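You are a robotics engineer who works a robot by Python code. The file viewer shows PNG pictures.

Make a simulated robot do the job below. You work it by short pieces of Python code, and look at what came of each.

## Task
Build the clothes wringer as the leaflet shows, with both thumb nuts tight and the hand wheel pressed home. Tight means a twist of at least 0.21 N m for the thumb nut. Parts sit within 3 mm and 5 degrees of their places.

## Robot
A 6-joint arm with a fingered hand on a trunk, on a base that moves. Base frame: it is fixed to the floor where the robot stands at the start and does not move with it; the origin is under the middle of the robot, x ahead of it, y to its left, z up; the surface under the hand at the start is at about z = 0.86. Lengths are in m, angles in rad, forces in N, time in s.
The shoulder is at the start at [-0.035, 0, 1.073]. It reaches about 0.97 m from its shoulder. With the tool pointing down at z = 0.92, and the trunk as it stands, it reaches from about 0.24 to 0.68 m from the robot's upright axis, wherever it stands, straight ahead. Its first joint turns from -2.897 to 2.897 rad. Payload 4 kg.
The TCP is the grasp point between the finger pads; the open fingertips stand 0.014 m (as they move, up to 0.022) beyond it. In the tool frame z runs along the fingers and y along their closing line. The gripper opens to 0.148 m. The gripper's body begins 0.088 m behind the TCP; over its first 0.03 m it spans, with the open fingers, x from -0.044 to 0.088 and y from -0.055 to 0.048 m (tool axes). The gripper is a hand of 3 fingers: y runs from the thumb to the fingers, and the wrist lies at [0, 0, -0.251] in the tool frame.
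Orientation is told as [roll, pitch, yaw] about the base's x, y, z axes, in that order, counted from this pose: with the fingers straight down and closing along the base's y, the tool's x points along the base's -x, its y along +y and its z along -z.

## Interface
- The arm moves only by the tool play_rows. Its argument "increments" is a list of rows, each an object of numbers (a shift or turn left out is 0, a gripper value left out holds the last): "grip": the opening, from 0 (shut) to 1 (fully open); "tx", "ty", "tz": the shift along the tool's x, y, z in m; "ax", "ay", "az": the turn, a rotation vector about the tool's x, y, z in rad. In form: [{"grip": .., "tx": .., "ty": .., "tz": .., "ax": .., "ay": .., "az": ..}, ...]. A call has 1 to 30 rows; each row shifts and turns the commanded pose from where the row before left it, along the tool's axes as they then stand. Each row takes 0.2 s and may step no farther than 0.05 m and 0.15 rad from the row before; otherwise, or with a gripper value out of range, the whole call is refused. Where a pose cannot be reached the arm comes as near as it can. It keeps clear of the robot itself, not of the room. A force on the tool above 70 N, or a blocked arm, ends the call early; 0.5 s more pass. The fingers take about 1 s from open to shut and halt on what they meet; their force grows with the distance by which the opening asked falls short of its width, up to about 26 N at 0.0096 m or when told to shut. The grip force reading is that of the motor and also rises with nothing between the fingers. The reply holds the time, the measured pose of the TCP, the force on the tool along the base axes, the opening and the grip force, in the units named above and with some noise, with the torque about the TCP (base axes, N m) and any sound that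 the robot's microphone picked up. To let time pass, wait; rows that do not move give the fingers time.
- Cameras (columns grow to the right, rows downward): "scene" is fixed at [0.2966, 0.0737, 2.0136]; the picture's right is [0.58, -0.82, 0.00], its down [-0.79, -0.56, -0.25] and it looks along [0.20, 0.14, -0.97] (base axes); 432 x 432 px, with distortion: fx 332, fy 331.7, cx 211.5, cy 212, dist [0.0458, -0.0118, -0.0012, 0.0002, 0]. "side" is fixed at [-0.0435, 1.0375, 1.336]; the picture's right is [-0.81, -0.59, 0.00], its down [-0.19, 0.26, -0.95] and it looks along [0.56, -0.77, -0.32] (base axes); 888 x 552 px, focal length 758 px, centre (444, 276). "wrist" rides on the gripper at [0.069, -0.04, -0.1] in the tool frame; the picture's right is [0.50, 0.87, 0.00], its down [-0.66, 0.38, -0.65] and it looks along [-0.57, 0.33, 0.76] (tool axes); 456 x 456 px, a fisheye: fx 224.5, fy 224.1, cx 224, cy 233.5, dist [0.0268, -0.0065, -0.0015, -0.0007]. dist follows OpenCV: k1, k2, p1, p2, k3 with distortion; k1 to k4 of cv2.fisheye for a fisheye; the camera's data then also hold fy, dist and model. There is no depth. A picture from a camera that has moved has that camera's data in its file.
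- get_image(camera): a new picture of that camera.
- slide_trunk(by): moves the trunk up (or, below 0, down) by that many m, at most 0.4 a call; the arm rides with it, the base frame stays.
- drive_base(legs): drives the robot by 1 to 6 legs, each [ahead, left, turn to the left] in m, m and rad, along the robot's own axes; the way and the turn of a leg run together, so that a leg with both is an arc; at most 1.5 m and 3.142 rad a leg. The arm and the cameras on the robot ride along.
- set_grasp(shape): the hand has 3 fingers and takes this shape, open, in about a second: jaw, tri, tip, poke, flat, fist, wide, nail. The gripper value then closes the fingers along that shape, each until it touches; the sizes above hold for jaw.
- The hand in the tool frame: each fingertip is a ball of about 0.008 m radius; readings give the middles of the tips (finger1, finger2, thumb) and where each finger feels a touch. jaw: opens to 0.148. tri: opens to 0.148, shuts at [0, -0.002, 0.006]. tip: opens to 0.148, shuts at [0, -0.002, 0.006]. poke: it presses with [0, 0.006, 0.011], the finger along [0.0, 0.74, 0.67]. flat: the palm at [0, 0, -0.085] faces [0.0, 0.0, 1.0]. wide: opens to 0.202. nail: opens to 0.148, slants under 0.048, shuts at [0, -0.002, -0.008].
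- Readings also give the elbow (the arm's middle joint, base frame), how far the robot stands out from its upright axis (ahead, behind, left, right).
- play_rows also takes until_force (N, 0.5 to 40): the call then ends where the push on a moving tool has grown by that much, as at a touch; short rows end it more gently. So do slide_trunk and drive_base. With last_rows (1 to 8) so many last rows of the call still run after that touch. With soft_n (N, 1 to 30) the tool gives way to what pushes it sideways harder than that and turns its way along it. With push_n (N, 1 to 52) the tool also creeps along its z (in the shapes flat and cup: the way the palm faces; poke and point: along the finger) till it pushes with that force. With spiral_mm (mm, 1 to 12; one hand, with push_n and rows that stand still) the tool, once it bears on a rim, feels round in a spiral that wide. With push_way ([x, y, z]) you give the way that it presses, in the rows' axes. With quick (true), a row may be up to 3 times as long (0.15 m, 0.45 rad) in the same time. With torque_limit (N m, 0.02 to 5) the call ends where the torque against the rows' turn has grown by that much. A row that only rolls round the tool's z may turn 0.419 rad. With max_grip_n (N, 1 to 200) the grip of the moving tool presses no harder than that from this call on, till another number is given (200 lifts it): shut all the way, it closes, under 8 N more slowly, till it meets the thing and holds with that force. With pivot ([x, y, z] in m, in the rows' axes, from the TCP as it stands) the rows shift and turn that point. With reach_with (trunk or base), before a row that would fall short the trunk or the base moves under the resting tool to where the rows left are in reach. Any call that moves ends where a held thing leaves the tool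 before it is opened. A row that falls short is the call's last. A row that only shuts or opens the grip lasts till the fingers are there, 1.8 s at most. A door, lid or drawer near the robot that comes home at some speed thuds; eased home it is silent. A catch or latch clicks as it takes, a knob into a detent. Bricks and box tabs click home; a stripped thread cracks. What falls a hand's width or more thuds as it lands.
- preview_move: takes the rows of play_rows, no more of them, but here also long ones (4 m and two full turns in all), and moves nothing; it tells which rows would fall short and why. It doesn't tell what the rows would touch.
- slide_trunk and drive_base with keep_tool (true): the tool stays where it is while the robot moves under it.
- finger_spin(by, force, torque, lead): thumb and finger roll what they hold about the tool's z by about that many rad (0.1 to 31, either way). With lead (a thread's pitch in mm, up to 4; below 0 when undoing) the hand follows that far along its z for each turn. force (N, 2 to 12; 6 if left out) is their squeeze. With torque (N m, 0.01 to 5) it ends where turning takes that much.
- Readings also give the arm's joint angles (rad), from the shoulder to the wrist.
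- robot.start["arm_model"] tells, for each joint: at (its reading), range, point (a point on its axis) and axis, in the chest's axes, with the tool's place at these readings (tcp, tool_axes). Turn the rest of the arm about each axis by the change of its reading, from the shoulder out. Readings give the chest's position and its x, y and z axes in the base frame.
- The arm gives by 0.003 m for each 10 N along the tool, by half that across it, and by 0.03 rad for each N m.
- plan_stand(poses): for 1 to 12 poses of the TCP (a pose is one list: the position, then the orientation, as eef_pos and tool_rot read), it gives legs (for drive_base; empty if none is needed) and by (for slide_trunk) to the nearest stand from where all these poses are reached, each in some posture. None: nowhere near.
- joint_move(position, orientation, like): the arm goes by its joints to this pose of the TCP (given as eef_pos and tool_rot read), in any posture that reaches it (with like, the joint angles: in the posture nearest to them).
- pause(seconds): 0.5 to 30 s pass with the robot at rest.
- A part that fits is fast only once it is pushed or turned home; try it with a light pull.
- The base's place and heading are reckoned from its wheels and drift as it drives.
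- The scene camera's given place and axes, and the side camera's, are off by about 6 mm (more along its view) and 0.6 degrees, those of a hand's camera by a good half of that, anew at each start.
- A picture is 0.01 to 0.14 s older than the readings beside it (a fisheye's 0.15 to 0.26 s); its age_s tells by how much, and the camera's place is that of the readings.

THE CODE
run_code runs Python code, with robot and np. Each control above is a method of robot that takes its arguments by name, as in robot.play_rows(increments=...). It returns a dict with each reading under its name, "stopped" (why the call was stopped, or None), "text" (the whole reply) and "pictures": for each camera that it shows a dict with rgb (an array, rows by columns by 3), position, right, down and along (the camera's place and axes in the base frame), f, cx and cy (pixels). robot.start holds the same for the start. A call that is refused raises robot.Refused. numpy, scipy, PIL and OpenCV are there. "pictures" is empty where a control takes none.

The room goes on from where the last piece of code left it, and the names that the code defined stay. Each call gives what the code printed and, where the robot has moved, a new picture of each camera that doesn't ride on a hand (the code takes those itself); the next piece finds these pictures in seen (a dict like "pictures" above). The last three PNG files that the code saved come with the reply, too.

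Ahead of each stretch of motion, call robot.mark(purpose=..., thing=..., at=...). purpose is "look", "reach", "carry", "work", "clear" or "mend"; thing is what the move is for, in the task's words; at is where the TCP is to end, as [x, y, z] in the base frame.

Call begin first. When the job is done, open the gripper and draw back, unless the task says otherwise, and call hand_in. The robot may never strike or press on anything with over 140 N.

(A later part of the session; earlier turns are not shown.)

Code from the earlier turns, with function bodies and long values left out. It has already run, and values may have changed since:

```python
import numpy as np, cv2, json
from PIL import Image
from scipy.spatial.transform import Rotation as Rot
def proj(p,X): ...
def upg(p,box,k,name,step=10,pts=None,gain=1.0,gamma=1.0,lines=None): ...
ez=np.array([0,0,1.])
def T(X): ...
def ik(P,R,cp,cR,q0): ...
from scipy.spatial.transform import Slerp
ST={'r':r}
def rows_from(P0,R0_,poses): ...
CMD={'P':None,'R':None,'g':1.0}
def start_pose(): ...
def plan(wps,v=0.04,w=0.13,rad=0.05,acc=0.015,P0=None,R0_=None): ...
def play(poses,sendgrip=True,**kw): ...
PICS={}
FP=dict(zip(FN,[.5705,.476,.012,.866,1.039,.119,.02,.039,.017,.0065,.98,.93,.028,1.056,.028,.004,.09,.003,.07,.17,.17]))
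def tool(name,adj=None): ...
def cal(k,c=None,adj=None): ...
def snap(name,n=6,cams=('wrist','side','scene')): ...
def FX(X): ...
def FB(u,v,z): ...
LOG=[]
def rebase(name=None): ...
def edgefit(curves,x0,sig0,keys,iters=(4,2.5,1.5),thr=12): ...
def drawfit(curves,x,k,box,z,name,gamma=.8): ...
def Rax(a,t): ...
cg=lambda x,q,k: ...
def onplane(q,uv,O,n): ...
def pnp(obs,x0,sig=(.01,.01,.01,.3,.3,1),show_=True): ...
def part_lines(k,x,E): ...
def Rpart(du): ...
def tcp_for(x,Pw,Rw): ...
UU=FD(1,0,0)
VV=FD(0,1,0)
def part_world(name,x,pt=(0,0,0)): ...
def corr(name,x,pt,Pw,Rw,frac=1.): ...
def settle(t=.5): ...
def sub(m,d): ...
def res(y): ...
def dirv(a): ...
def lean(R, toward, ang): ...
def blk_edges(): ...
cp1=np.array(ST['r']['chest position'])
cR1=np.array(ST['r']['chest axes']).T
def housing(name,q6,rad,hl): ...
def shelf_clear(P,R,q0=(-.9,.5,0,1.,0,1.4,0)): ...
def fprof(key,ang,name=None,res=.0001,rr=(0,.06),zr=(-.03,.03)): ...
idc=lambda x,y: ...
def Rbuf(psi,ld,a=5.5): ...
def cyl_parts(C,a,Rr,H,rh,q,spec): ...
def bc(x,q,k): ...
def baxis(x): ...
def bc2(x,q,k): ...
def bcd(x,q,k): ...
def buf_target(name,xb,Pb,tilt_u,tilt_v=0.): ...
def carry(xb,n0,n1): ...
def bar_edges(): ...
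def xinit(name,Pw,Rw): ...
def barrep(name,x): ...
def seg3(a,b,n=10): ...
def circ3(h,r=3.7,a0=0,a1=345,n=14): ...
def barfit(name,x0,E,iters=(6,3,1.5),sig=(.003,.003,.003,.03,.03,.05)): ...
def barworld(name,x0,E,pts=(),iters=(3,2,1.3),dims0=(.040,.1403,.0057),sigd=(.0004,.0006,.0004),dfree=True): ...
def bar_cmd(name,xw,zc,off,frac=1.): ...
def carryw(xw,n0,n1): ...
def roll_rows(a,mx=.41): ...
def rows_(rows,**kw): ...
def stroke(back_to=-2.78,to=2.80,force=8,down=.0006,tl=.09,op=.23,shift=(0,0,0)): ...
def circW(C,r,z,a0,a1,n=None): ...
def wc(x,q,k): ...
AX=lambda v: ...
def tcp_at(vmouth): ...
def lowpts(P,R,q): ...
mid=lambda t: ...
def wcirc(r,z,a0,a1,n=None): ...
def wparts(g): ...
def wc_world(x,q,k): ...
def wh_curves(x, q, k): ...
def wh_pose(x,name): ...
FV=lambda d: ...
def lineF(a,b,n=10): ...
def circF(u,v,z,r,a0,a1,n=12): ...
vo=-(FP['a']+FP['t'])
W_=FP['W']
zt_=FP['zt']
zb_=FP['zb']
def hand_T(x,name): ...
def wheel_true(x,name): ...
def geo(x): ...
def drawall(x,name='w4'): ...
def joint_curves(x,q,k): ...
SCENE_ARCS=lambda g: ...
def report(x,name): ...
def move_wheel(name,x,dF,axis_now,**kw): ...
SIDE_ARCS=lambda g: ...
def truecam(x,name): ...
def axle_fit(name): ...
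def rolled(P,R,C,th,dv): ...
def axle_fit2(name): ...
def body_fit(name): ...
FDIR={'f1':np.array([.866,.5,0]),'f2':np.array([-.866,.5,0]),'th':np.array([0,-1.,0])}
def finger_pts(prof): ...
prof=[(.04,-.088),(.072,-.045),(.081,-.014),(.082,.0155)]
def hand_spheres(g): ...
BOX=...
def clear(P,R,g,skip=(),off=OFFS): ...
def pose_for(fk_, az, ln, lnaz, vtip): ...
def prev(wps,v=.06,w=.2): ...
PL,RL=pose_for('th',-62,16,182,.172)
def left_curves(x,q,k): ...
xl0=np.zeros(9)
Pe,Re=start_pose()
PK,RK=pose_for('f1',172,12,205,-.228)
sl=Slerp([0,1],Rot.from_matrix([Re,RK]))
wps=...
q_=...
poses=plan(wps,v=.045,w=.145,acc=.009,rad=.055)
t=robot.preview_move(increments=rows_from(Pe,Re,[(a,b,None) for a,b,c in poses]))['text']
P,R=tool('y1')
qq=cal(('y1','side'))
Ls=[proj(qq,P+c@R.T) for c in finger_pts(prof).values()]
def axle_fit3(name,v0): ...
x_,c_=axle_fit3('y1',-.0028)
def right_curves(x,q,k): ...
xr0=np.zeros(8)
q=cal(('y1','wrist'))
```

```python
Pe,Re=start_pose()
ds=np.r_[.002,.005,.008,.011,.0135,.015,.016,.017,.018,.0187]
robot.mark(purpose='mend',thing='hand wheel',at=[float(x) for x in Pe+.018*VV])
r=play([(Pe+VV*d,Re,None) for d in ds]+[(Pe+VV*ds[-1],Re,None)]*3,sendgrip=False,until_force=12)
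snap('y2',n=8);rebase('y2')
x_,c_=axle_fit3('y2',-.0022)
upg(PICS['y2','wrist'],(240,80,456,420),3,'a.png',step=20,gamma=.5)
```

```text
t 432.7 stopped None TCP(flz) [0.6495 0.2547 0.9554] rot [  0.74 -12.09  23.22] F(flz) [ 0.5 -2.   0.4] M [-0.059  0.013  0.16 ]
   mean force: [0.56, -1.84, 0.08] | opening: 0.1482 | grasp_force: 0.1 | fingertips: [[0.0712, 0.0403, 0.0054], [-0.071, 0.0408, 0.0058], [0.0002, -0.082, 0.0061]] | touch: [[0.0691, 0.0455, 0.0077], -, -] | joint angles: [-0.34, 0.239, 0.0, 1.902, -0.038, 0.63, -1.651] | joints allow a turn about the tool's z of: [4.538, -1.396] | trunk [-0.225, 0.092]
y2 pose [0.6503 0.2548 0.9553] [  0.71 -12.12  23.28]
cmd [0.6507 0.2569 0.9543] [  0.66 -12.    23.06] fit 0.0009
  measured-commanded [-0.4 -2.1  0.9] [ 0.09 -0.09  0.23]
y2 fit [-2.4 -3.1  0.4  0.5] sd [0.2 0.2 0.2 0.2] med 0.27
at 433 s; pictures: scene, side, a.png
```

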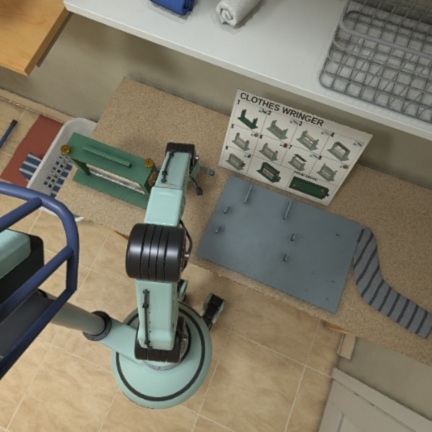

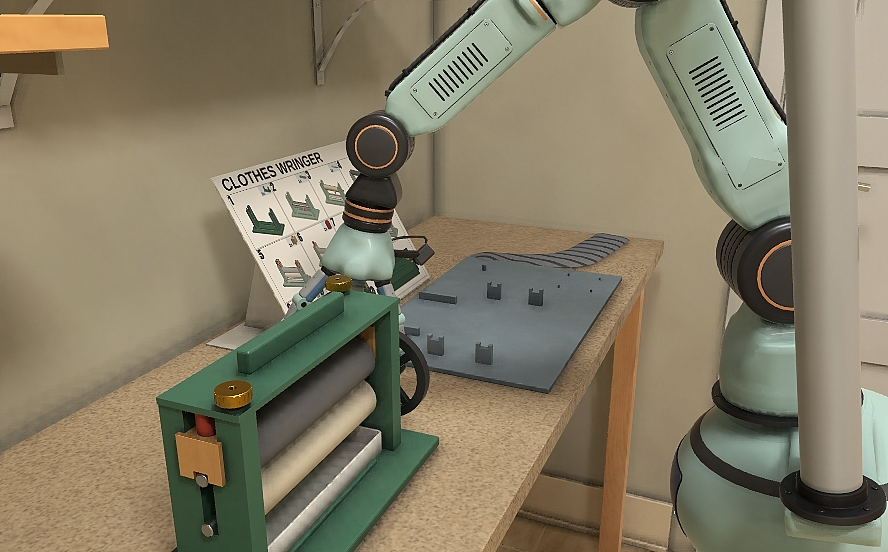

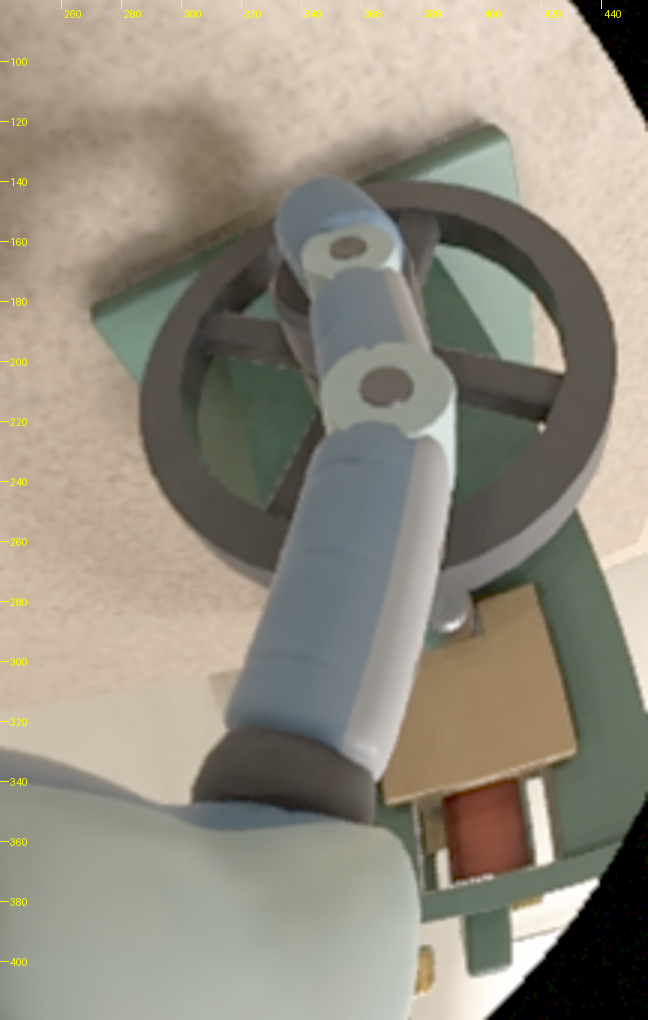

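```python
Pe,Re=start_pose()
ds=(.001,.002,.003,.004,.0047)
r=play([(Pe+VV*d,Re,None) for d in ds]+[(Pe+VV*ds[-1],Re,None)]*3,sendgrip=False)
snap('y3',n=8);rebase('y3')
x_,c_=axle_fit3('y3',-.0018)
drawfit(c_,x_,('y3','side'),(180,465,230,550),11,'b.png',gamma=.7)
```

```text
t 434.7 stopped None TCP(flz) [0.6499 0.2583 0.9543] rot [  0.52 -11.8   24.2 ] F(flz) [ 1.5 -8.5  1.1] M [-0.172  0.1    0.77 ]
   mean force: [3.35, -7.33, 1.84] | opening: 0.1471 | grasp_force: 0.0 | fingertips: [[0.0711, 0.039, 0.0061], [-0.071, 0.0408, 0.0058], [0.0002, -0.082, 0.0061]] | touch: [[0.0718, 0.0451, 0.0082], -, -] | joint angles: [-0.351, 0.244, 0.0, 1.895, -0.044, 0.637, -1.655] | joints allow a turn about the tool's z of: [4.538, -1.396] | trunk [-0.225, 0.092]
y3 pose [0.6502 0.2583 0.9549] [  0.47 -11.81  24.25]
cmd [0.6508 0.2614 0.9545] [  0.65 -11.99  23.06] fit 0.0006
  measured-commanded [-0.5 -3.   0.4] [-0.24  0.09  1.15]
y3 fit [-2.3 -3.   0.3  0.4] sd [0.2 0.2 0.2 0.2] med 0.26
at 435 s; pictures: scene, side, b.png
```

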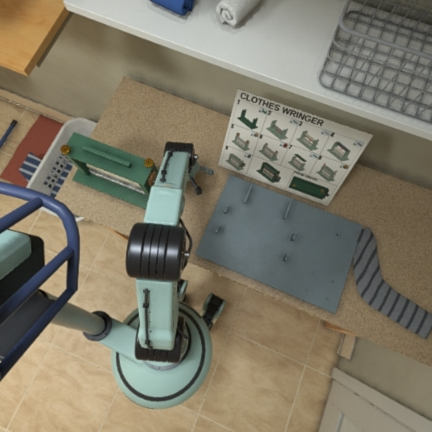

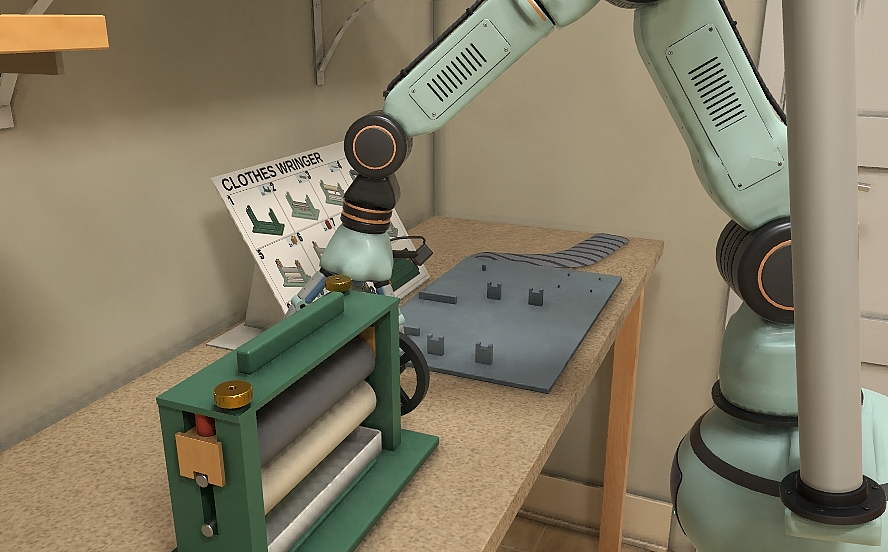

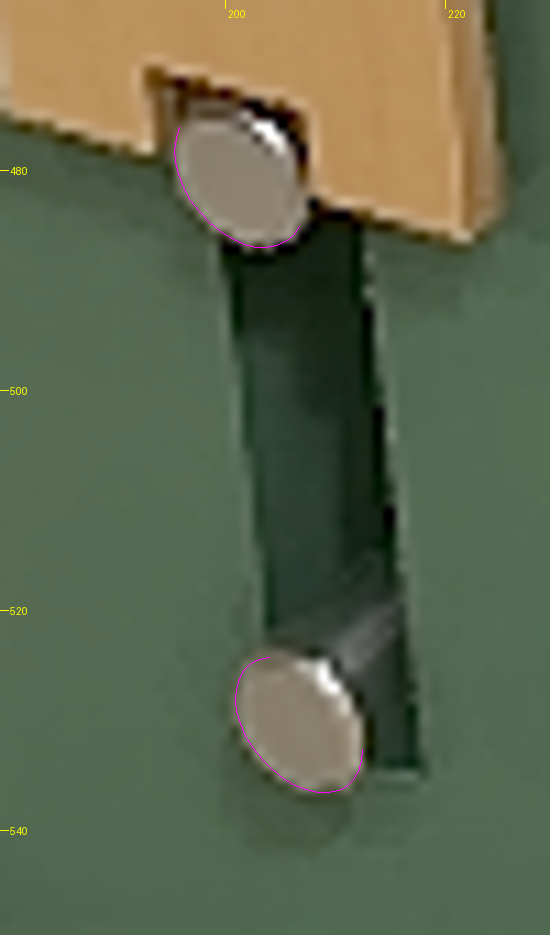

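```python
Pe,Re=start_pose()
ds=(.0007,.0014,.0021,.0028)
r=play([(Pe+VV*d,Re,None) for d in ds]+[(Pe+VV*ds[-1],Re,None)]*2,sendgrip=False)
snap('y4',n=8);rebase('y4')
x_,c_=axle_fit3('y4',-.0012);x_,c_=axle_fit3('y4',x_[0])
drawfit(c_,x_,('y4','side'),(180,465,230,550),11,'b.png',gamma=.7)
```

```text
t 436.0 stopped None TCP(flz) [0.6507 0.2608 0.9548] rot [  0.34 -11.97  24.6 ] F(flz) [  0.3 -10.7  -0.3] M [-0.264 -0.033  0.81 ]
   mean force: [3.58, -9.8, -0.06] | opening: 0.1479 | grasp_force: 0.1 | fingertips: [[0.0704, 0.0419, 0.0058], [-0.071, 0.0408, 0.0058], [0.0002, -0.082, 0.0061]] | touch: [[0.0733, 0.0486, 0.009], -, -] | joint angles: [-0.358, 0.248, 0.0, 1.894, -0.052, 0.637, -1.648] | joints allow a turn about the tool's z of: [4.538, -1.396] | trunk [-0.225, 0.092]
y4 pose [0.6504 0.261  0.9546] [  0.33 -11.96  24.59]
cmd [0.6508 0.2642 0.9542] [  0.66 -12.    23.06] fit 0.0009
  measured-commanded [-0.4 -3.3  0.4] [-0.31 -0.09  1.47]
y4 fit [ 1.6  1.3 -0.   0.7] sd [0.2 0.2 0.2 0.2] med 0.21
y4 fit [ 3.2  1.9 -0.7  0.5] sd [0.2 0.2 0.2 0.2] med 0.33
at 436 s; pictures: scene, side, b.png
```

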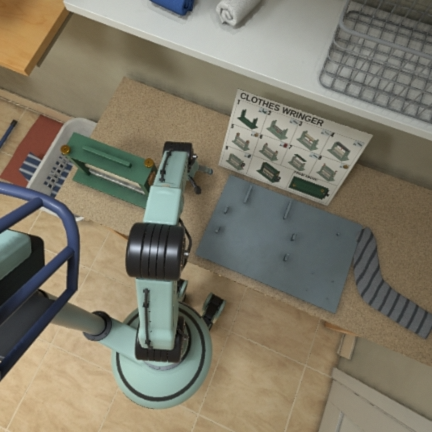

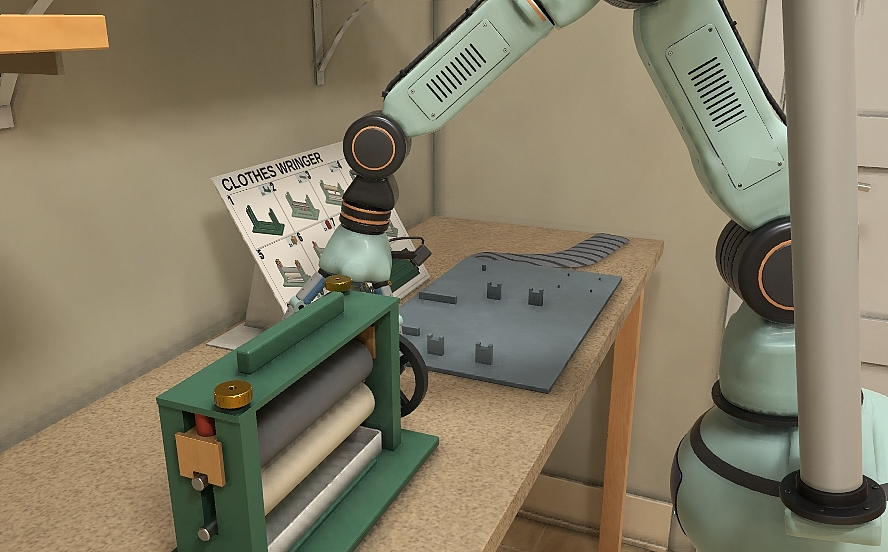

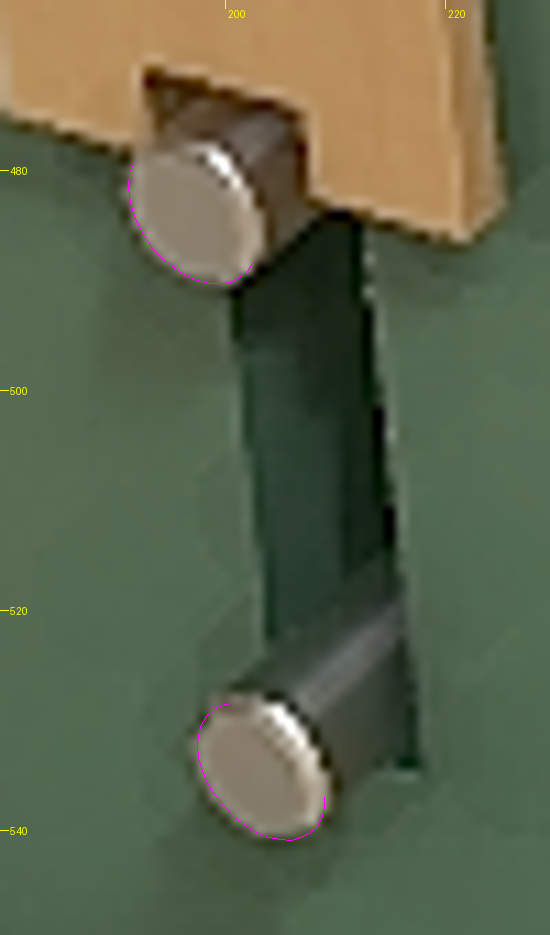

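```python
upg(PICS['y3','wrist'],(300,120,400,240),5,'a.png',step=20,gamma=.5);upg(PICS['y4','wrist'],(300,120,400,240),5,'b.png',step=20,gamma=.5);upg(PICS['y1','wrist'],(300,120,400,240),5,'c.png',step=20,gamma=.5)
im=Image.new('RGB',(1500,600));[im.paste(Image.open(f),(500*i,0)) for i,f in enumerate(('c.png','a.png','b.png'))];im.save('a.png')
Pe,Re=start_pose()
sl=Slerp([0,1],Rot.from_matrix([Re,RL]))
wps=[(Pe-.026*VV+.008*ez,Re,1.),(PK-.012*VV+.145*ez-.012*UU,Re,1.),(FB(.035,-.15,1.145),sl(.2).as_matrix(),1.),(FB(-.028,.12,1.145),sl(.75).as_matrix(),.7),(PL-.022*UU+.008*VV+.165*ez,RL,.65),(PL-.008*UU+.005*VV+.06*ez,RL,1.),(PL,RL,1.)]
CMD['g']=1.
poses=plan(wps,v=.045,w=.145,acc=.009,rad=.055)
q_=np.array(ST['r']['joint angles']);print(len(poses))
BOX['rim']=([-.057,-.178,.875],[.057,-.158,.989]);BOX['knob']=([-.0155,-.197,.917],[.0155,-.17,.948])
for P,R,g in poses:
    q_,e=ik(P,R,cp1,cR1,q_);print(FX(P).round(3),round(g,2),q_.round(2),round(e,3),clear(P,R,g,off=np.zeros(3)),shelf_clear(P,R,q_)[0])
print(robot.preview_move(increments=rows_from(Pe,Re,[(a,b,None) for a,b,c in poses]))['text'])
print([(l[0],T(l[1]).round(4)) for l in LOG if l[0] in ('x1','x2','x3')],T(PL))
```

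```text
25
[ 0.08  -0.22   0.956] 1.0 [-0.35  0.24  0.    1.9  -0.04  0.64 -1.64] 0.0 (np.float64(-0.001), 'knob') 0.348
[ 0.079 -0.232  0.96 ] 1.0 [-0.32  0.22  0.    1.91 -0.03  0.64 -1.68] 0.0 (np.float64(0.012), 'knob') 0.36
[ 0.078 -0.242  0.976] 1.0 [-0.3   0.19  0.    1.9  -0.01  0.68 -1.7 ] 0.0 (np.float64(0.022), 'knob') 0.366
[ 0.075 -0.245  1.007] 1.0 [-0.3   0.14  0.    1.87 -0.01  0.76 -1.71] 0.0 (np.float64(0.038), 'knob') 0.364
[ 0.071 -0.248  1.046] 1.0 [-0.3   0.08  0.    1.83 -0.01  0.86 -1.71] 0.0 (np.float64(0.055), 'rim') 0.363
[ 0.066 -0.243  1.084] 1.0 [-0.32  0.04  0.    1.78 -0.02  0.96 -1.69] 0.0 (np.float64(0.077), 'nutR') 0.357
[ 0.057 -0.222  1.111] 1.0 [-0.39  0.02  0.    1.73 -0.05  1.03 -1.62] 0.0 (np.float64(0.068), 'nutR') 0.333
[ 0.046 -0.186  1.129] 1.0 [-0.49  0.01  0.    1.69 -0.1   1.07 -1.5 ] 0.0 (np.float64(0.055), 'body') 0.296
[ 0.035 -0.146  1.14 ] 1.0 [-0.6   0.03  0.    1.65 -0.15  1.11 -1.39] 0.0 (np.float64(0.056), 'body') 0.258
[ 0.025 -0.106  1.145] 0.95 [-0.7   0.07  0.    1.6  -0.2   1.14 -1.29] 0.0 (np.float64(0.056), 'ridge') 0.22
[ 0.015 -0.064  1.145] 0.9 [-0.8   0.12  0.    1.54 -0.25  1.16 -1.19] 0.0 (np.float64(0.06), 'ridge') 0.181
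[ 0.005 -0.022  1.145] 0.86 [-0.89  0.18  0.    1.47 -0.28  1.2  -1.11] 0.0 (np.float64(0.064), 'body') 0.144
[-0.005  0.02   1.145] 0.81 [-0.97  0.26  0.    1.38 -0.31  1.24 -1.04] 0.0 (np.float64(0.064), 'ridge') 0.112
[-0.015  0.062  1.145] 0.76 [-1.04  0.34  0.    1.26 -0.34  1.29 -0.98] 0.0 (np.float64(0.063), 'ridge') 0.087
[-0.024  0.104  1.143] 0.72 [-1.1   0.44  0.    1.13 -0.36  1.34 -0.94] 0.0 (np.float64(0.053), 'shelf') 0.075
[-0.034  0.145  1.134] 0.69 [-1.15  0.55  0.    0.99 -0.38  1.4  -0.91] 0.0 (np.float64(0.053), 'ridge') 0.082
[-0.044  0.184  1.121] 0.68 [-1.19  0.67  0.    0.82 -0.39  1.45 -0.9 ] 0.0 (np.float64(0.043), 'nutL') 0.097
[-0.053  0.221  1.105] 0.66 [-1.23  0.82  0.    0.6  -0.41  1.54 -0.9 ] 0.0 (np.float64(0.037), 'nutL') 0.112
[-0.057  0.244  1.079] 0.69 [-1.24  0.94  0.    0.45 -0.41  1.57 -0.91] 0.0 (np.float64(0.041), 'nutL') 0.119
[-0.054  0.251  1.041] 0.83 [-1.24  0.95  0.    0.55 -0.41  1.47 -0.87] 0.0 (np.float64(0.037), 'nutL') 0.122
[-0.049  0.25   1.002] 0.96 [-1.22  0.94  0.    0.68 -0.42  1.36 -0.84] 0.0 (np.float64(0.026), 'grey') 0.13
[-0.045  0.248  0.971] 1.0 [-1.2   0.94  0.    0.76 -0.43  1.28 -0.82] 0.0 (np.float64(0.018), 'grey') 0.141
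[-0.042  0.246  0.949] 1.0 [-1.19  0.95  0.    0.8  -0.43  1.22 -0.8 ] 0.0 (np.float64(0.021), 'grey') 0.15
[-0.04   0.245  0.935] 1.0 [-1.19  0.96  0.    0.82 -0.44  1.19 -0.8 ] 0.0 (np.float64(0.023), 'body') 0.158
[-0.039  0.244  0.93 ] 1.0 [-1.19  0.96  0.    0.83 -0.44  1.18 -0.79] 0.0 (np.float64(0.023), 'body') 0.16
every row is in reach
fingertips at the last pose, as now bent (base frame): [[0.275, 0.804, 0.902], [0.377, 0.896, 0.937], [0.406, 0.757, 0.934]]
[('x1', array([0.5218, 0.7211, 0.93  ])), ('x2', array([0.5225, 0.6994, 0.93  ])), ('x3', array([0.5224, 0.696 , 0.9299]))] [0.5228 0.721  0.9302]
at 436 s; pictures: scene, side, b.png, c.png, a.png
```

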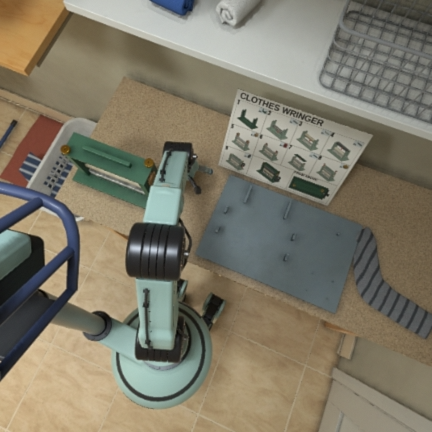

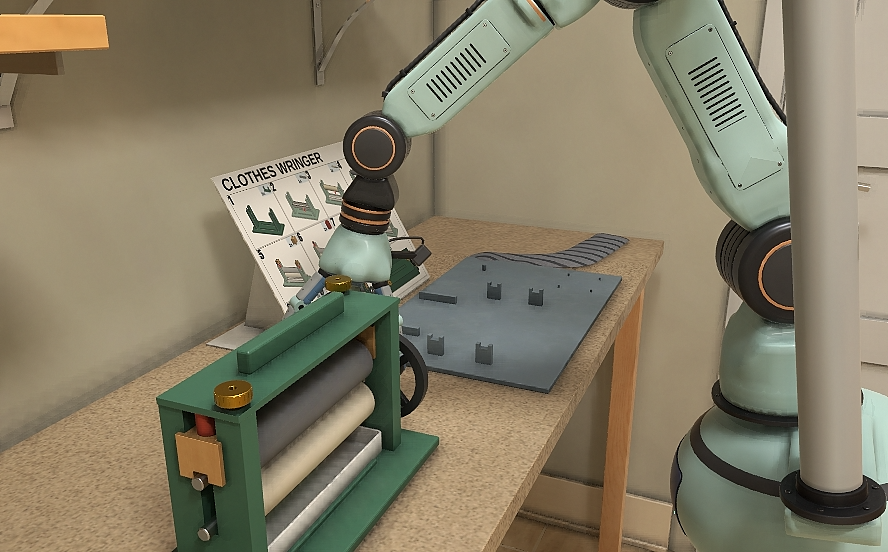

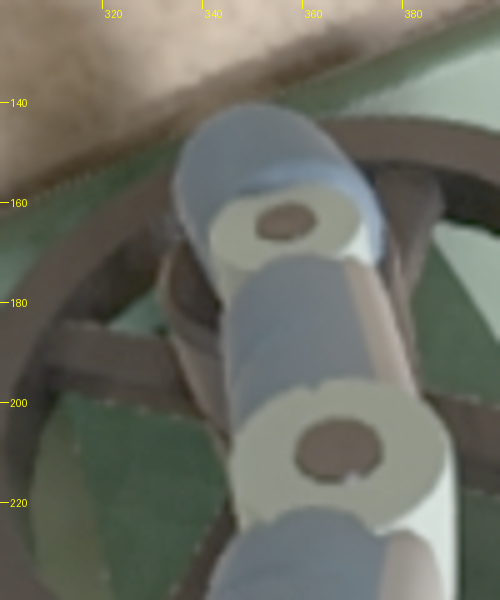

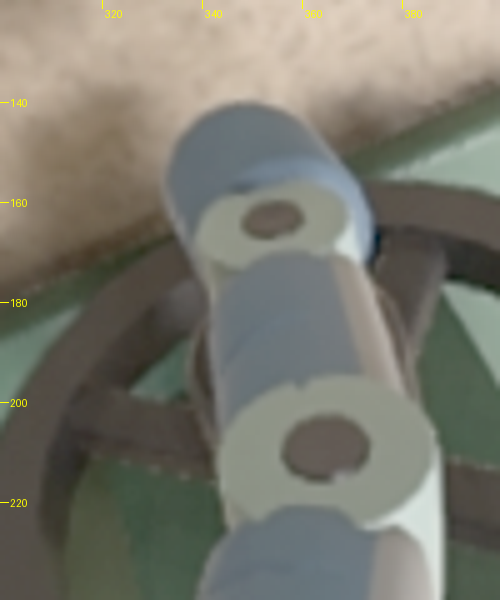

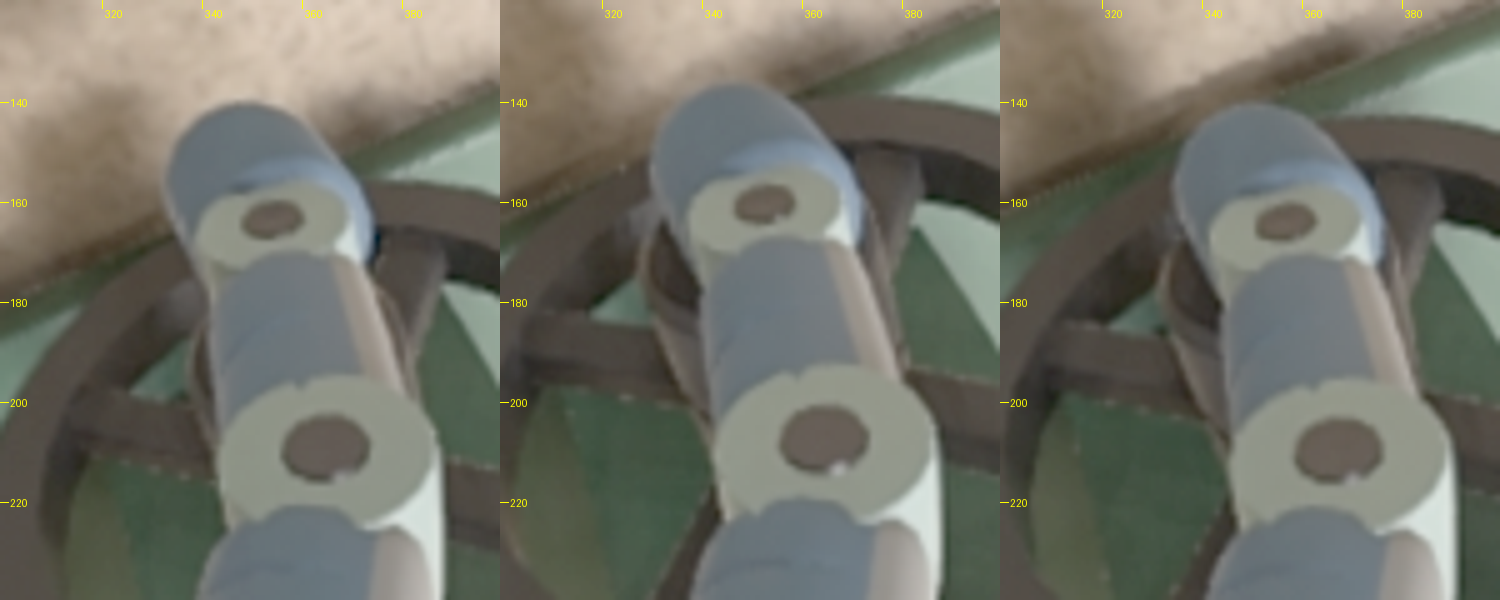

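```python
robot.mark(purpose='mend',thing='cream roller',at=[float(x) for x in PL-.02*VV])
r=play(poses)
settle(.5);snap('z1',n=8);rebase('z1')
xb_,cb_=body_fit('z1')
drawfit(left_curves,xl0,('z1','wrist'),(0,0,240,220),4,'a.png',gamma=.55)
```

```text
t 441.4 stopped None TCP(flz) [0.5222 0.721  0.9316] rot [ -7.1  -14.38  29.99] F(flz) [-0.8 -0.2  0.6] M [ 0.008 -0.012  0.01 ]
   opening: 0.1461 | grasp_force: 0.0 | fingertips: [[0.0719, 0.0408, 0.0059], [-0.072, 0.0423, 0.0054], [0.0007, -0.0826, 0.0048]] | joint angles: [-1.187, 0.97, 0.0, 0.815, -0.436, 1.19, -0.792] | joints allow a turn about the tool's z of: [3.665, -2.094] | trunk [-0.225, 0.092]
t 441.9 stopped None TCP(flz) [0.5221 0.7211 0.9317] rot [ -7.1  -14.38  29.99] F(flz) [ 0.3 -0.2  0.6] M [0.012 0.008 0.03 ]
   mean force: [0.01, 0.44, -0.32] | opening: 0.1461 | grasp_force: 0.0 | fingertips: [[0.0719, 0.0408, 0.0059], [-0.072, 0.0423, 0.0054], [0.0007, -0.0826, 0.0048]] | joint angles: [-1.187, 0.97, 0.0, 0.815, -0.436, 1.19, -0.792] | trunk [-0.225, 0.092]
z1 pose [0.5221 0.7214 0.9321] [ -7.07 -14.42  29.92]
cmd [0.5229 0.7215 0.9304] [ -7.13 -14.3   30.  ] fit 0.0011
  measured-commanded [-0.8 -0.1  1.7] [ 0.11 -0.08 -0.06]
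z1 body fit [2.6 2.9] sd [0.3 0.6] med 0.25
at 442 s; pictures: scene, side, a.png
```

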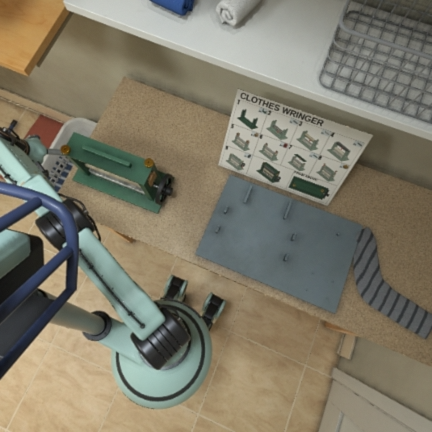

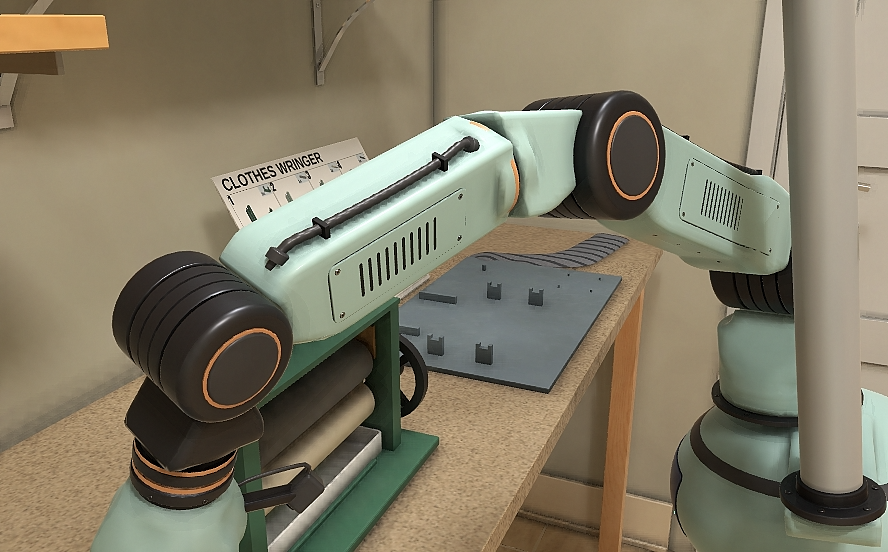

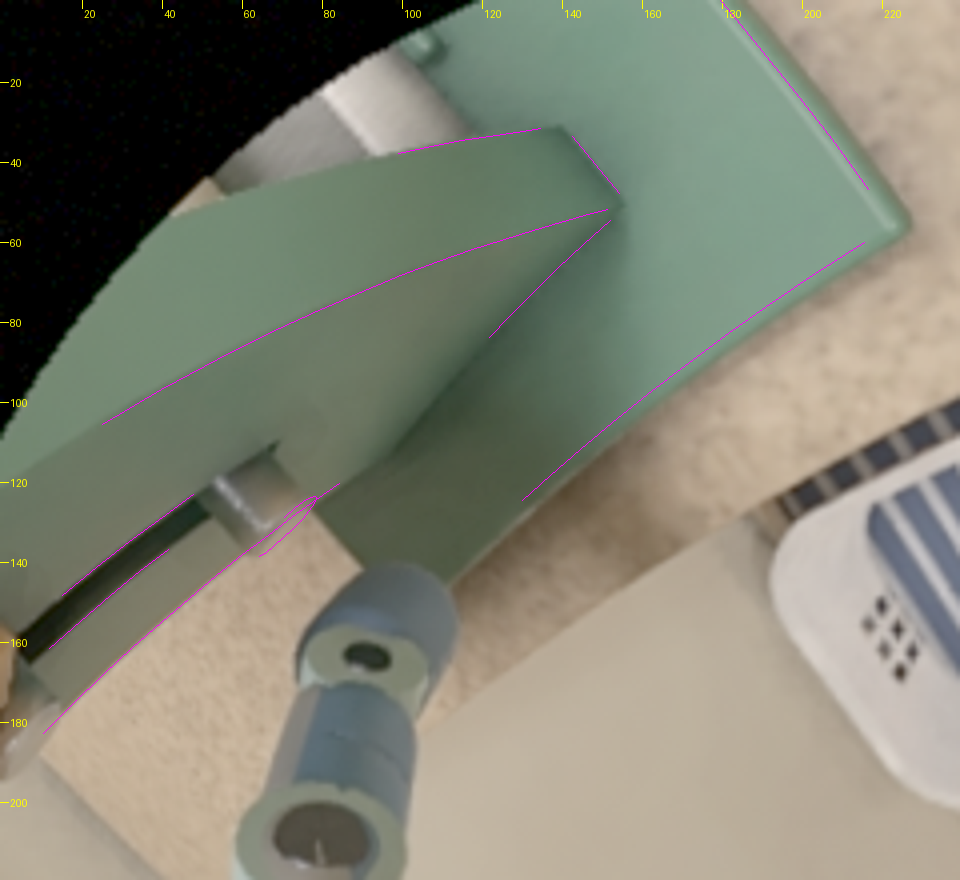

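```python
Pe,Re=start_pose()
ds=np.r_[.002,.005,.008,.011,.013,.0145,.016,.017,.018,.019,.0198,.0205,.0211,.0216,.022]
r=play([(Pe-VV*d,Re,None) for d in ds],sendgrip=False,until_force=16)
settle(1.5);snap('z2',n=8);rebase('z2')
xb_,cb_=body_fit('z2')
upg(PICS['z2','wrist'],(20,90,130,190),9,'b.png',step=10,gamma=.55)
drawfit(cb_,xb_,('z2','side'),(320,320,440,450),7,'c.png',gamma=.7)
```

```text
t 445.4 stopped None TCP(flz) [0.5231 0.7024 0.932 ] rot [ -7.33 -14.44  30.62] F(flz) [-0.  10.3  2.1] M [-0.228 -0.102  0.39 ]
   opening: 0.1469 | grasp_force: 0.1 | fingertips: [[0.0719, 0.0408, 0.0059], [-0.072, 0.0423, 0.0054], [-0.0002, -0.0787, 0.0064]] | touch: [-, -, [0.0048, -0.087, 0.0049]] | joint angles: [-1.175, 0.894, 0.0, 0.962, -0.452, 1.121, -0.782] | joints allow a turn about the tool's z of: [3.665, -2.094] | trunk [-0.225, 0.092]
t 446.9 stopped None TCP(flz) [0.5225 0.7037 0.9304] rot [ -7.28 -14.55  30.62] F(flz) [-0.8 10.1 -0.5] M [-0.066  0.025  0.32 ]
   mean force: [-2.85, 10.75, 1.46] | opening: 0.1476 | grasp_force: 0.0 | fingertips: [[0.0719, 0.0408, 0.0059], [-0.072, 0.0423, 0.0054], [-0.0001, -0.0816, 0.0052]] | touch: [-, -, [0.0052, -0.0898, 0.0031]] | joint angles: [-1.175, 0.894, 0.0, 0.965, -0.449, 1.115, -0.782] | trunk [-0.225, 0.092]
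z2 pose [0.5222 0.7039 0.9301] [ -7.21 -14.52  30.6 ]
cmd [0.5234 0.6989 0.9298] [ -7.12 -14.31  30.  ] fit 0.001
  measured-commanded [-1.2  5.   0.3] [ 0.04 -0.22  0.58]
z2 body fit [0.5 0.6] sd [0.3 0.6] med 0.29
at 447 s; pictures: scene, side, b.png, c.png
```

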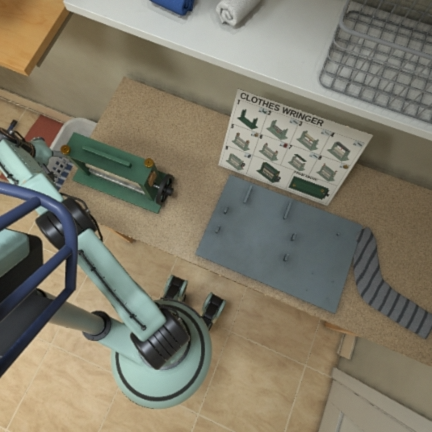

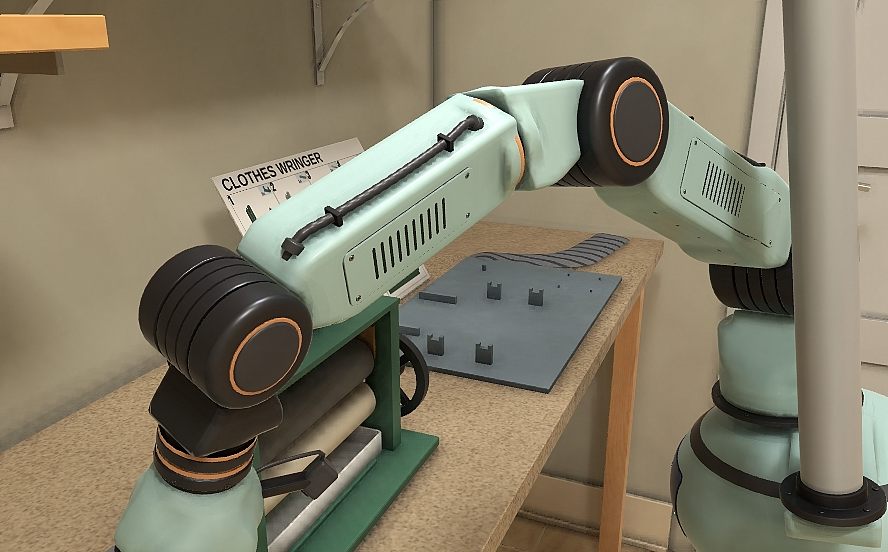

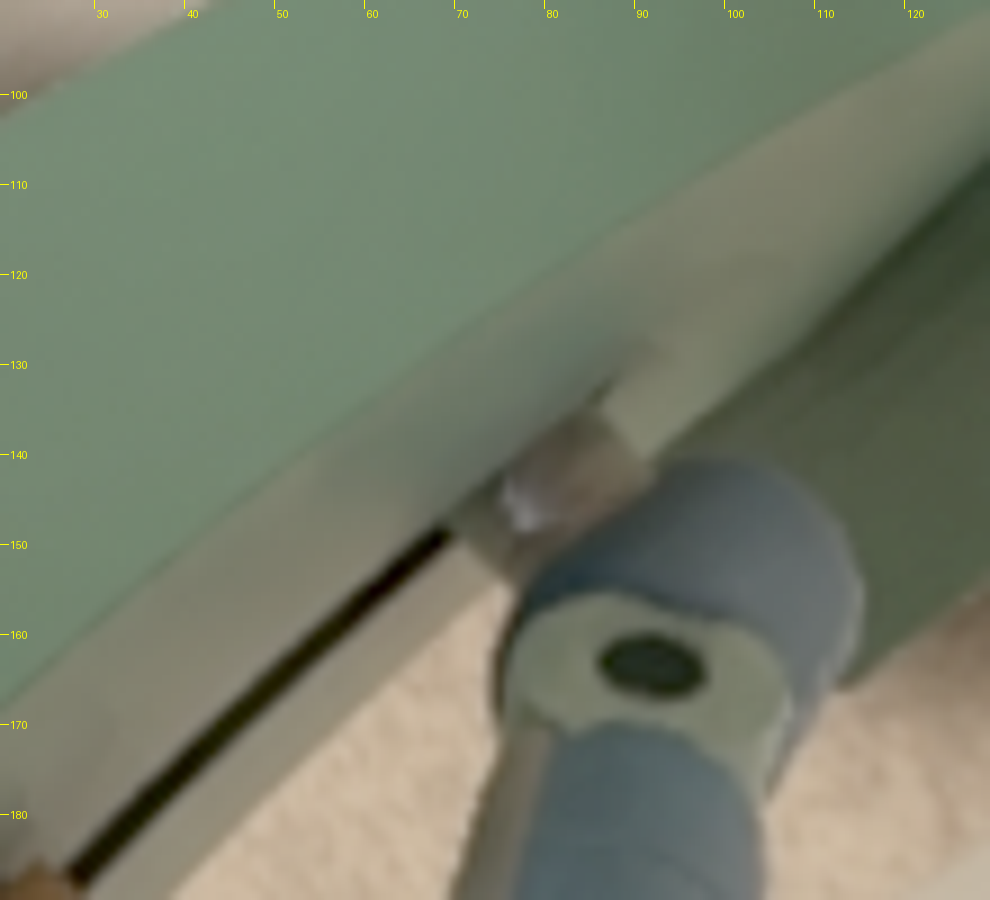

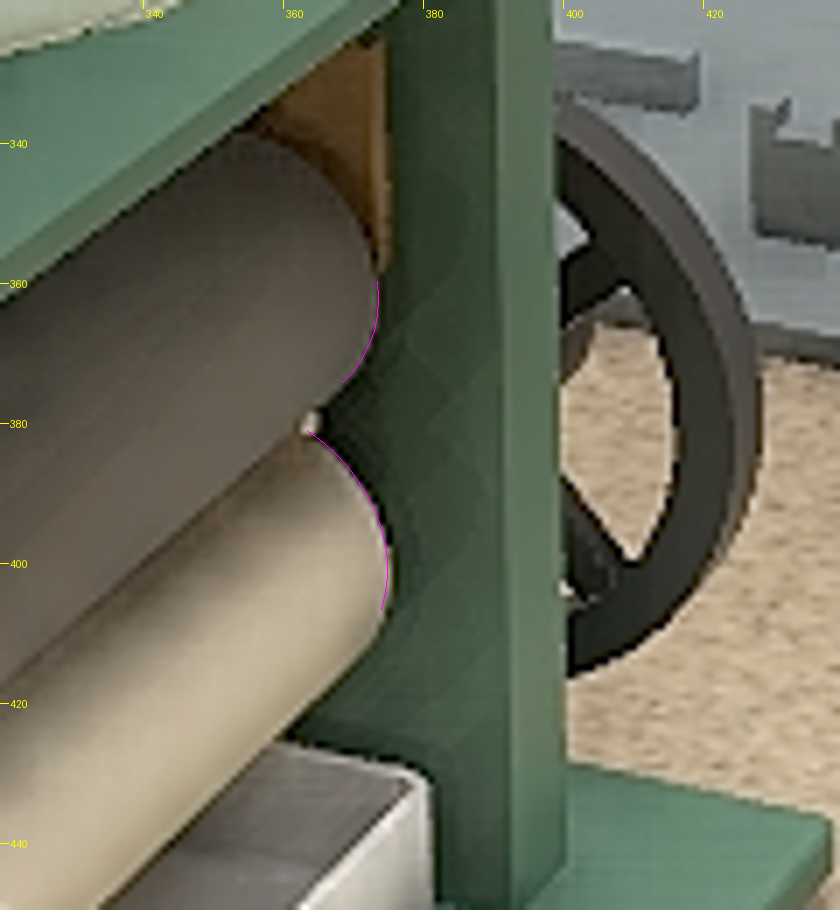

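```python
Pe,Re=start_pose()
r=play([(Pe-VV*d,Re,None) for d in (.00035,.0007,.0007,.0007)],sendgrip=False)
snap('z3',n=8);rebase('z3')
xb_,cb_=body_fit('z3')
upg(PICS['z3','wrist'],(20,90,130,190),9,'b.png',step=10,gamma=.55)
```

```text
t 448.2 stopped None TCP(flz) [0.5224 0.7033 0.9307] rot [ -7.16 -14.55  30.67] F(flz) [-0.6 10.7 -0.2] M [-0.07   0.006  0.35 ]
   mean force: [-3.03, 10.5, -0.13] | opening: 0.1477 | grasp_force: 0.0 | fingertips: [[0.0719, 0.0408, 0.0059], [-0.072, 0.0423, 0.0054], [-0.0001, -0.0816, 0.0052]] | touch: [-, -, [0.0048, -0.091, 0.0037]] | joint angles: [-1.175, 0.89, 0.0, 0.969, -0.449, 1.112, -0.782] | joints allow a turn about the tool's z of: [3.665, -2.094] | trunk [-0.225, 0.092]
z3 pose [0.5221 0.7035 0.9304] [ -7.12 -14.52  30.65]
cmd [0.5233 0.6983 0.9298] [ -7.13 -14.31  30.  ] fit 0.0011
  measured-commanded [-1.1  5.2  0.6] [ 0.11 -0.18  0.65]
z3 body fit [0.1 0.5] sd [0.3 0.6] med 0.32
at 448 s; pictures: scene, side, b.png
```

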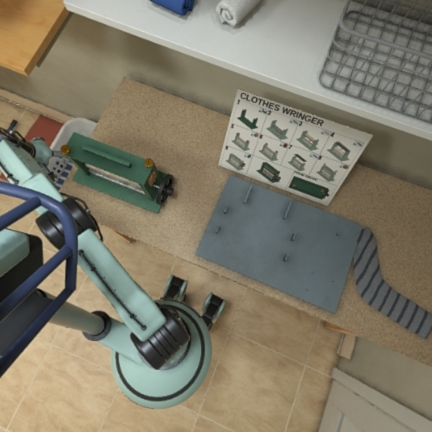

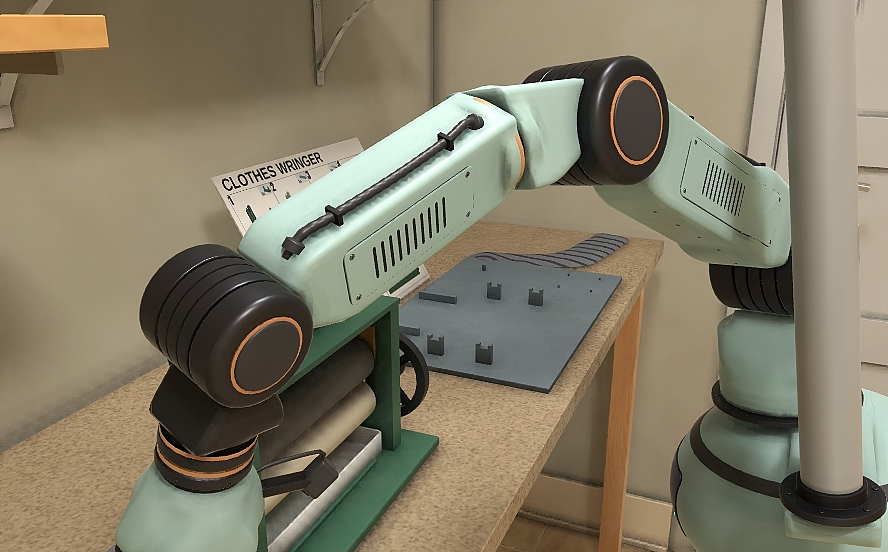

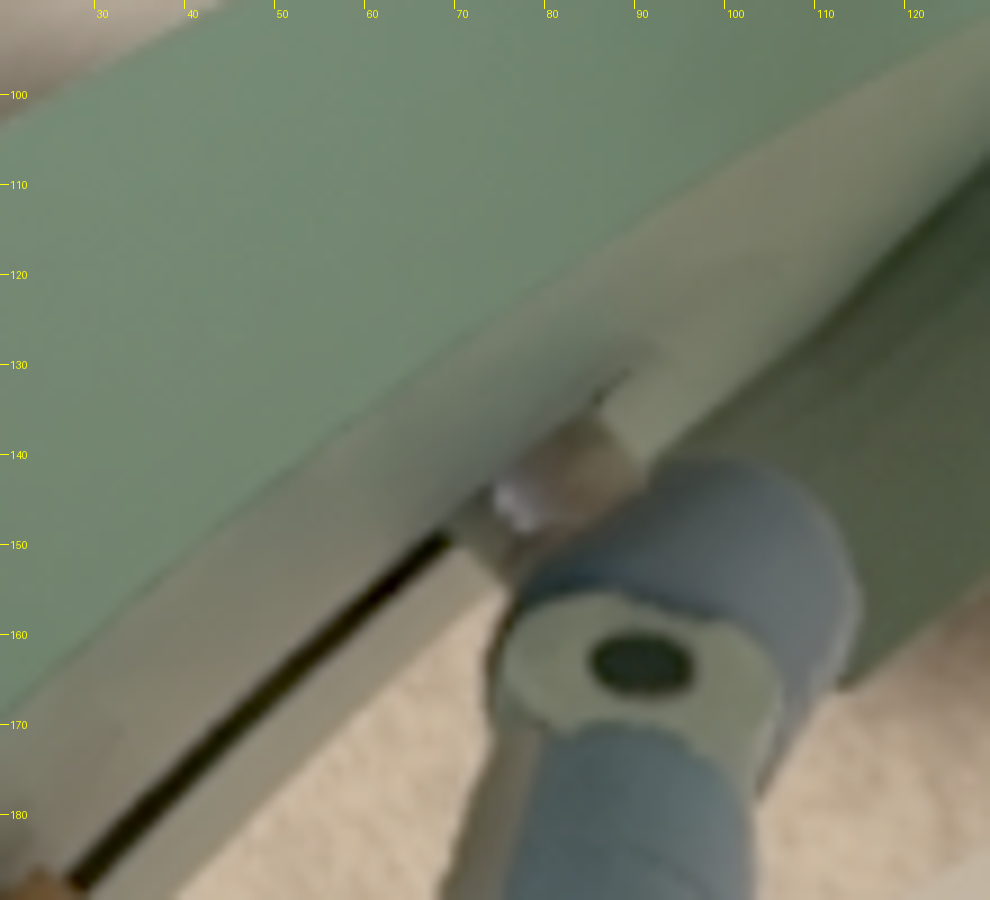

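```python
Pe,Re=start_pose()
PF=FB(-.06,-.03,1.19)
wps=[(Pe+.03*VV+.012*ez-.003*UU,Re,None),(FB(-.062,.262,1.085),Re,None),(FB(-.05,.20,1.14),Re,None),(PF,Re,None)]
poses=plan(wps,v=.042,w=.145,acc=.009,rad=.04)
q_=np.array(ST['r']['joint angles'])
for P,R,g in poses:
    q_,e=ik(P,R,cp1,cR1,q_);print(FX(P).round(3),q_.round(2),round(e,3),clear(P,R,1.,off=np.zeros(3)),shelf_clear(P,R,q_)[0])
t=robot.preview_move(increments=rows_from(Pe,Re,[(a,b,None) for a,b,c in poses]))['text'];print(t)
```

```text
[-0.04   0.226  0.932] [-1.17  0.89  0.    0.96 -0.45  1.12 -0.78] 0.0 (np.float64(0.005), 'body') 0.159
[-0.041  0.239  0.937] [-1.19  0.93  0.    0.87 -0.44  1.17 -0.79] 0.0 (np.float64(0.017), 'body') 0.157
[-0.043  0.251  0.951] [-1.2   0.97  0.    0.76 -0.43  1.25 -0.81] 0.0 (np.float64(0.026), 'grey') 0.151
[-0.047  0.254  0.98 ] [-1.21  0.97  0.    0.68 -0.42  1.32 -0.83] 0.0 (np.float64(0.025), 'grey') 0.138
[-0.053  0.257  1.019] [-1.23  0.98  0.    0.56 -0.41  1.44 -0.86] 0.0 (np.float64(0.031), 'flange') 0.127
[-0.058  0.259  1.057] [-1.25  1.09  0.    0.21 -0.42  1.65 -0.94] 0.0 (np.float64(0.034), 'nutL') 0.122
[-0.059  0.249  1.091] [-1.25  1.04  0.    0.21 -0.42  1.7  -0.95] 0.002 (np.float64(0.034), 'nutL') 0.121
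[-0.055  0.224  1.118] [-1.24  0.87  0.    0.48 -0.41  1.61 -0.93] 0.0 (np.float64(0.045), 'nutL') 0.11
[-0.052  0.192  1.138] [-1.22  0.71  0.    0.72 -0.41  1.53 -0.92] 0.0 (np.float64(0.064), 'nutL') 0.101
[-0.052  0.155  1.15 ] [-1.2   0.56  0.    0.94 -0.41  1.46 -0.91] 0.0 (np.float64(0.071), 'shelf') 0.098
[-0.054  0.116  1.158] [-1.17  0.44  0.    1.12 -0.41  1.4  -0.91] 0.0 (np.float64(0.071), 'shelf') 0.1
[-0.055  0.077  1.167] [-1.15  0.33  0.    1.26 -0.4   1.36 -0.92] 0.0 (np.float64(0.085), 'shelf') 0.112
[-0.057  0.039  1.175] [-1.12  0.22  0.    1.38 -0.4   1.33 -0.94] 0.0 (np.float64(0.09), 'shelf') 0.133
[-0.058  0.01   1.181] [-1.09  0.15  0.    1.46 -0.39  1.32 -0.97] 0.0 (np.float64(0.103), 'shelf') 0.152
[-0.059 -0.012  1.186] [-1.06  0.1   0.    1.51 -0.39  1.31 -0.99] 0.0 (np.float64(0.109), 'ridge') 0.168
[-0.06  -0.025  1.189] [-1.05  0.07  0.    1.54 -0.39  1.3  -1.  ] 0.0 (np.float64(0.112), 'ridge') 0.178
[-0.06 -0.03  1.19] [-1.04  0.05  0.    1.55 -0.38  1.3  -1.01] 0.0 (np.float64(0.114), 'ridge') 0.182
would fall short: row 13, 14, 15, 16, 17 (row 13: the arm would meet the robot's body; short by 0.031 m and 0.0 rad; another posture of the arm reaches the last pose; with reach_with the robot looks for a place from which the rows are in reach)
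fingertips at the last pose, as now bent (base frame): [[0.321, 0.531, 1.162], [0.422, 0.626, 1.198], [0.452, 0.486, 1.194]]
at 448 s; pictures: scene, side
```

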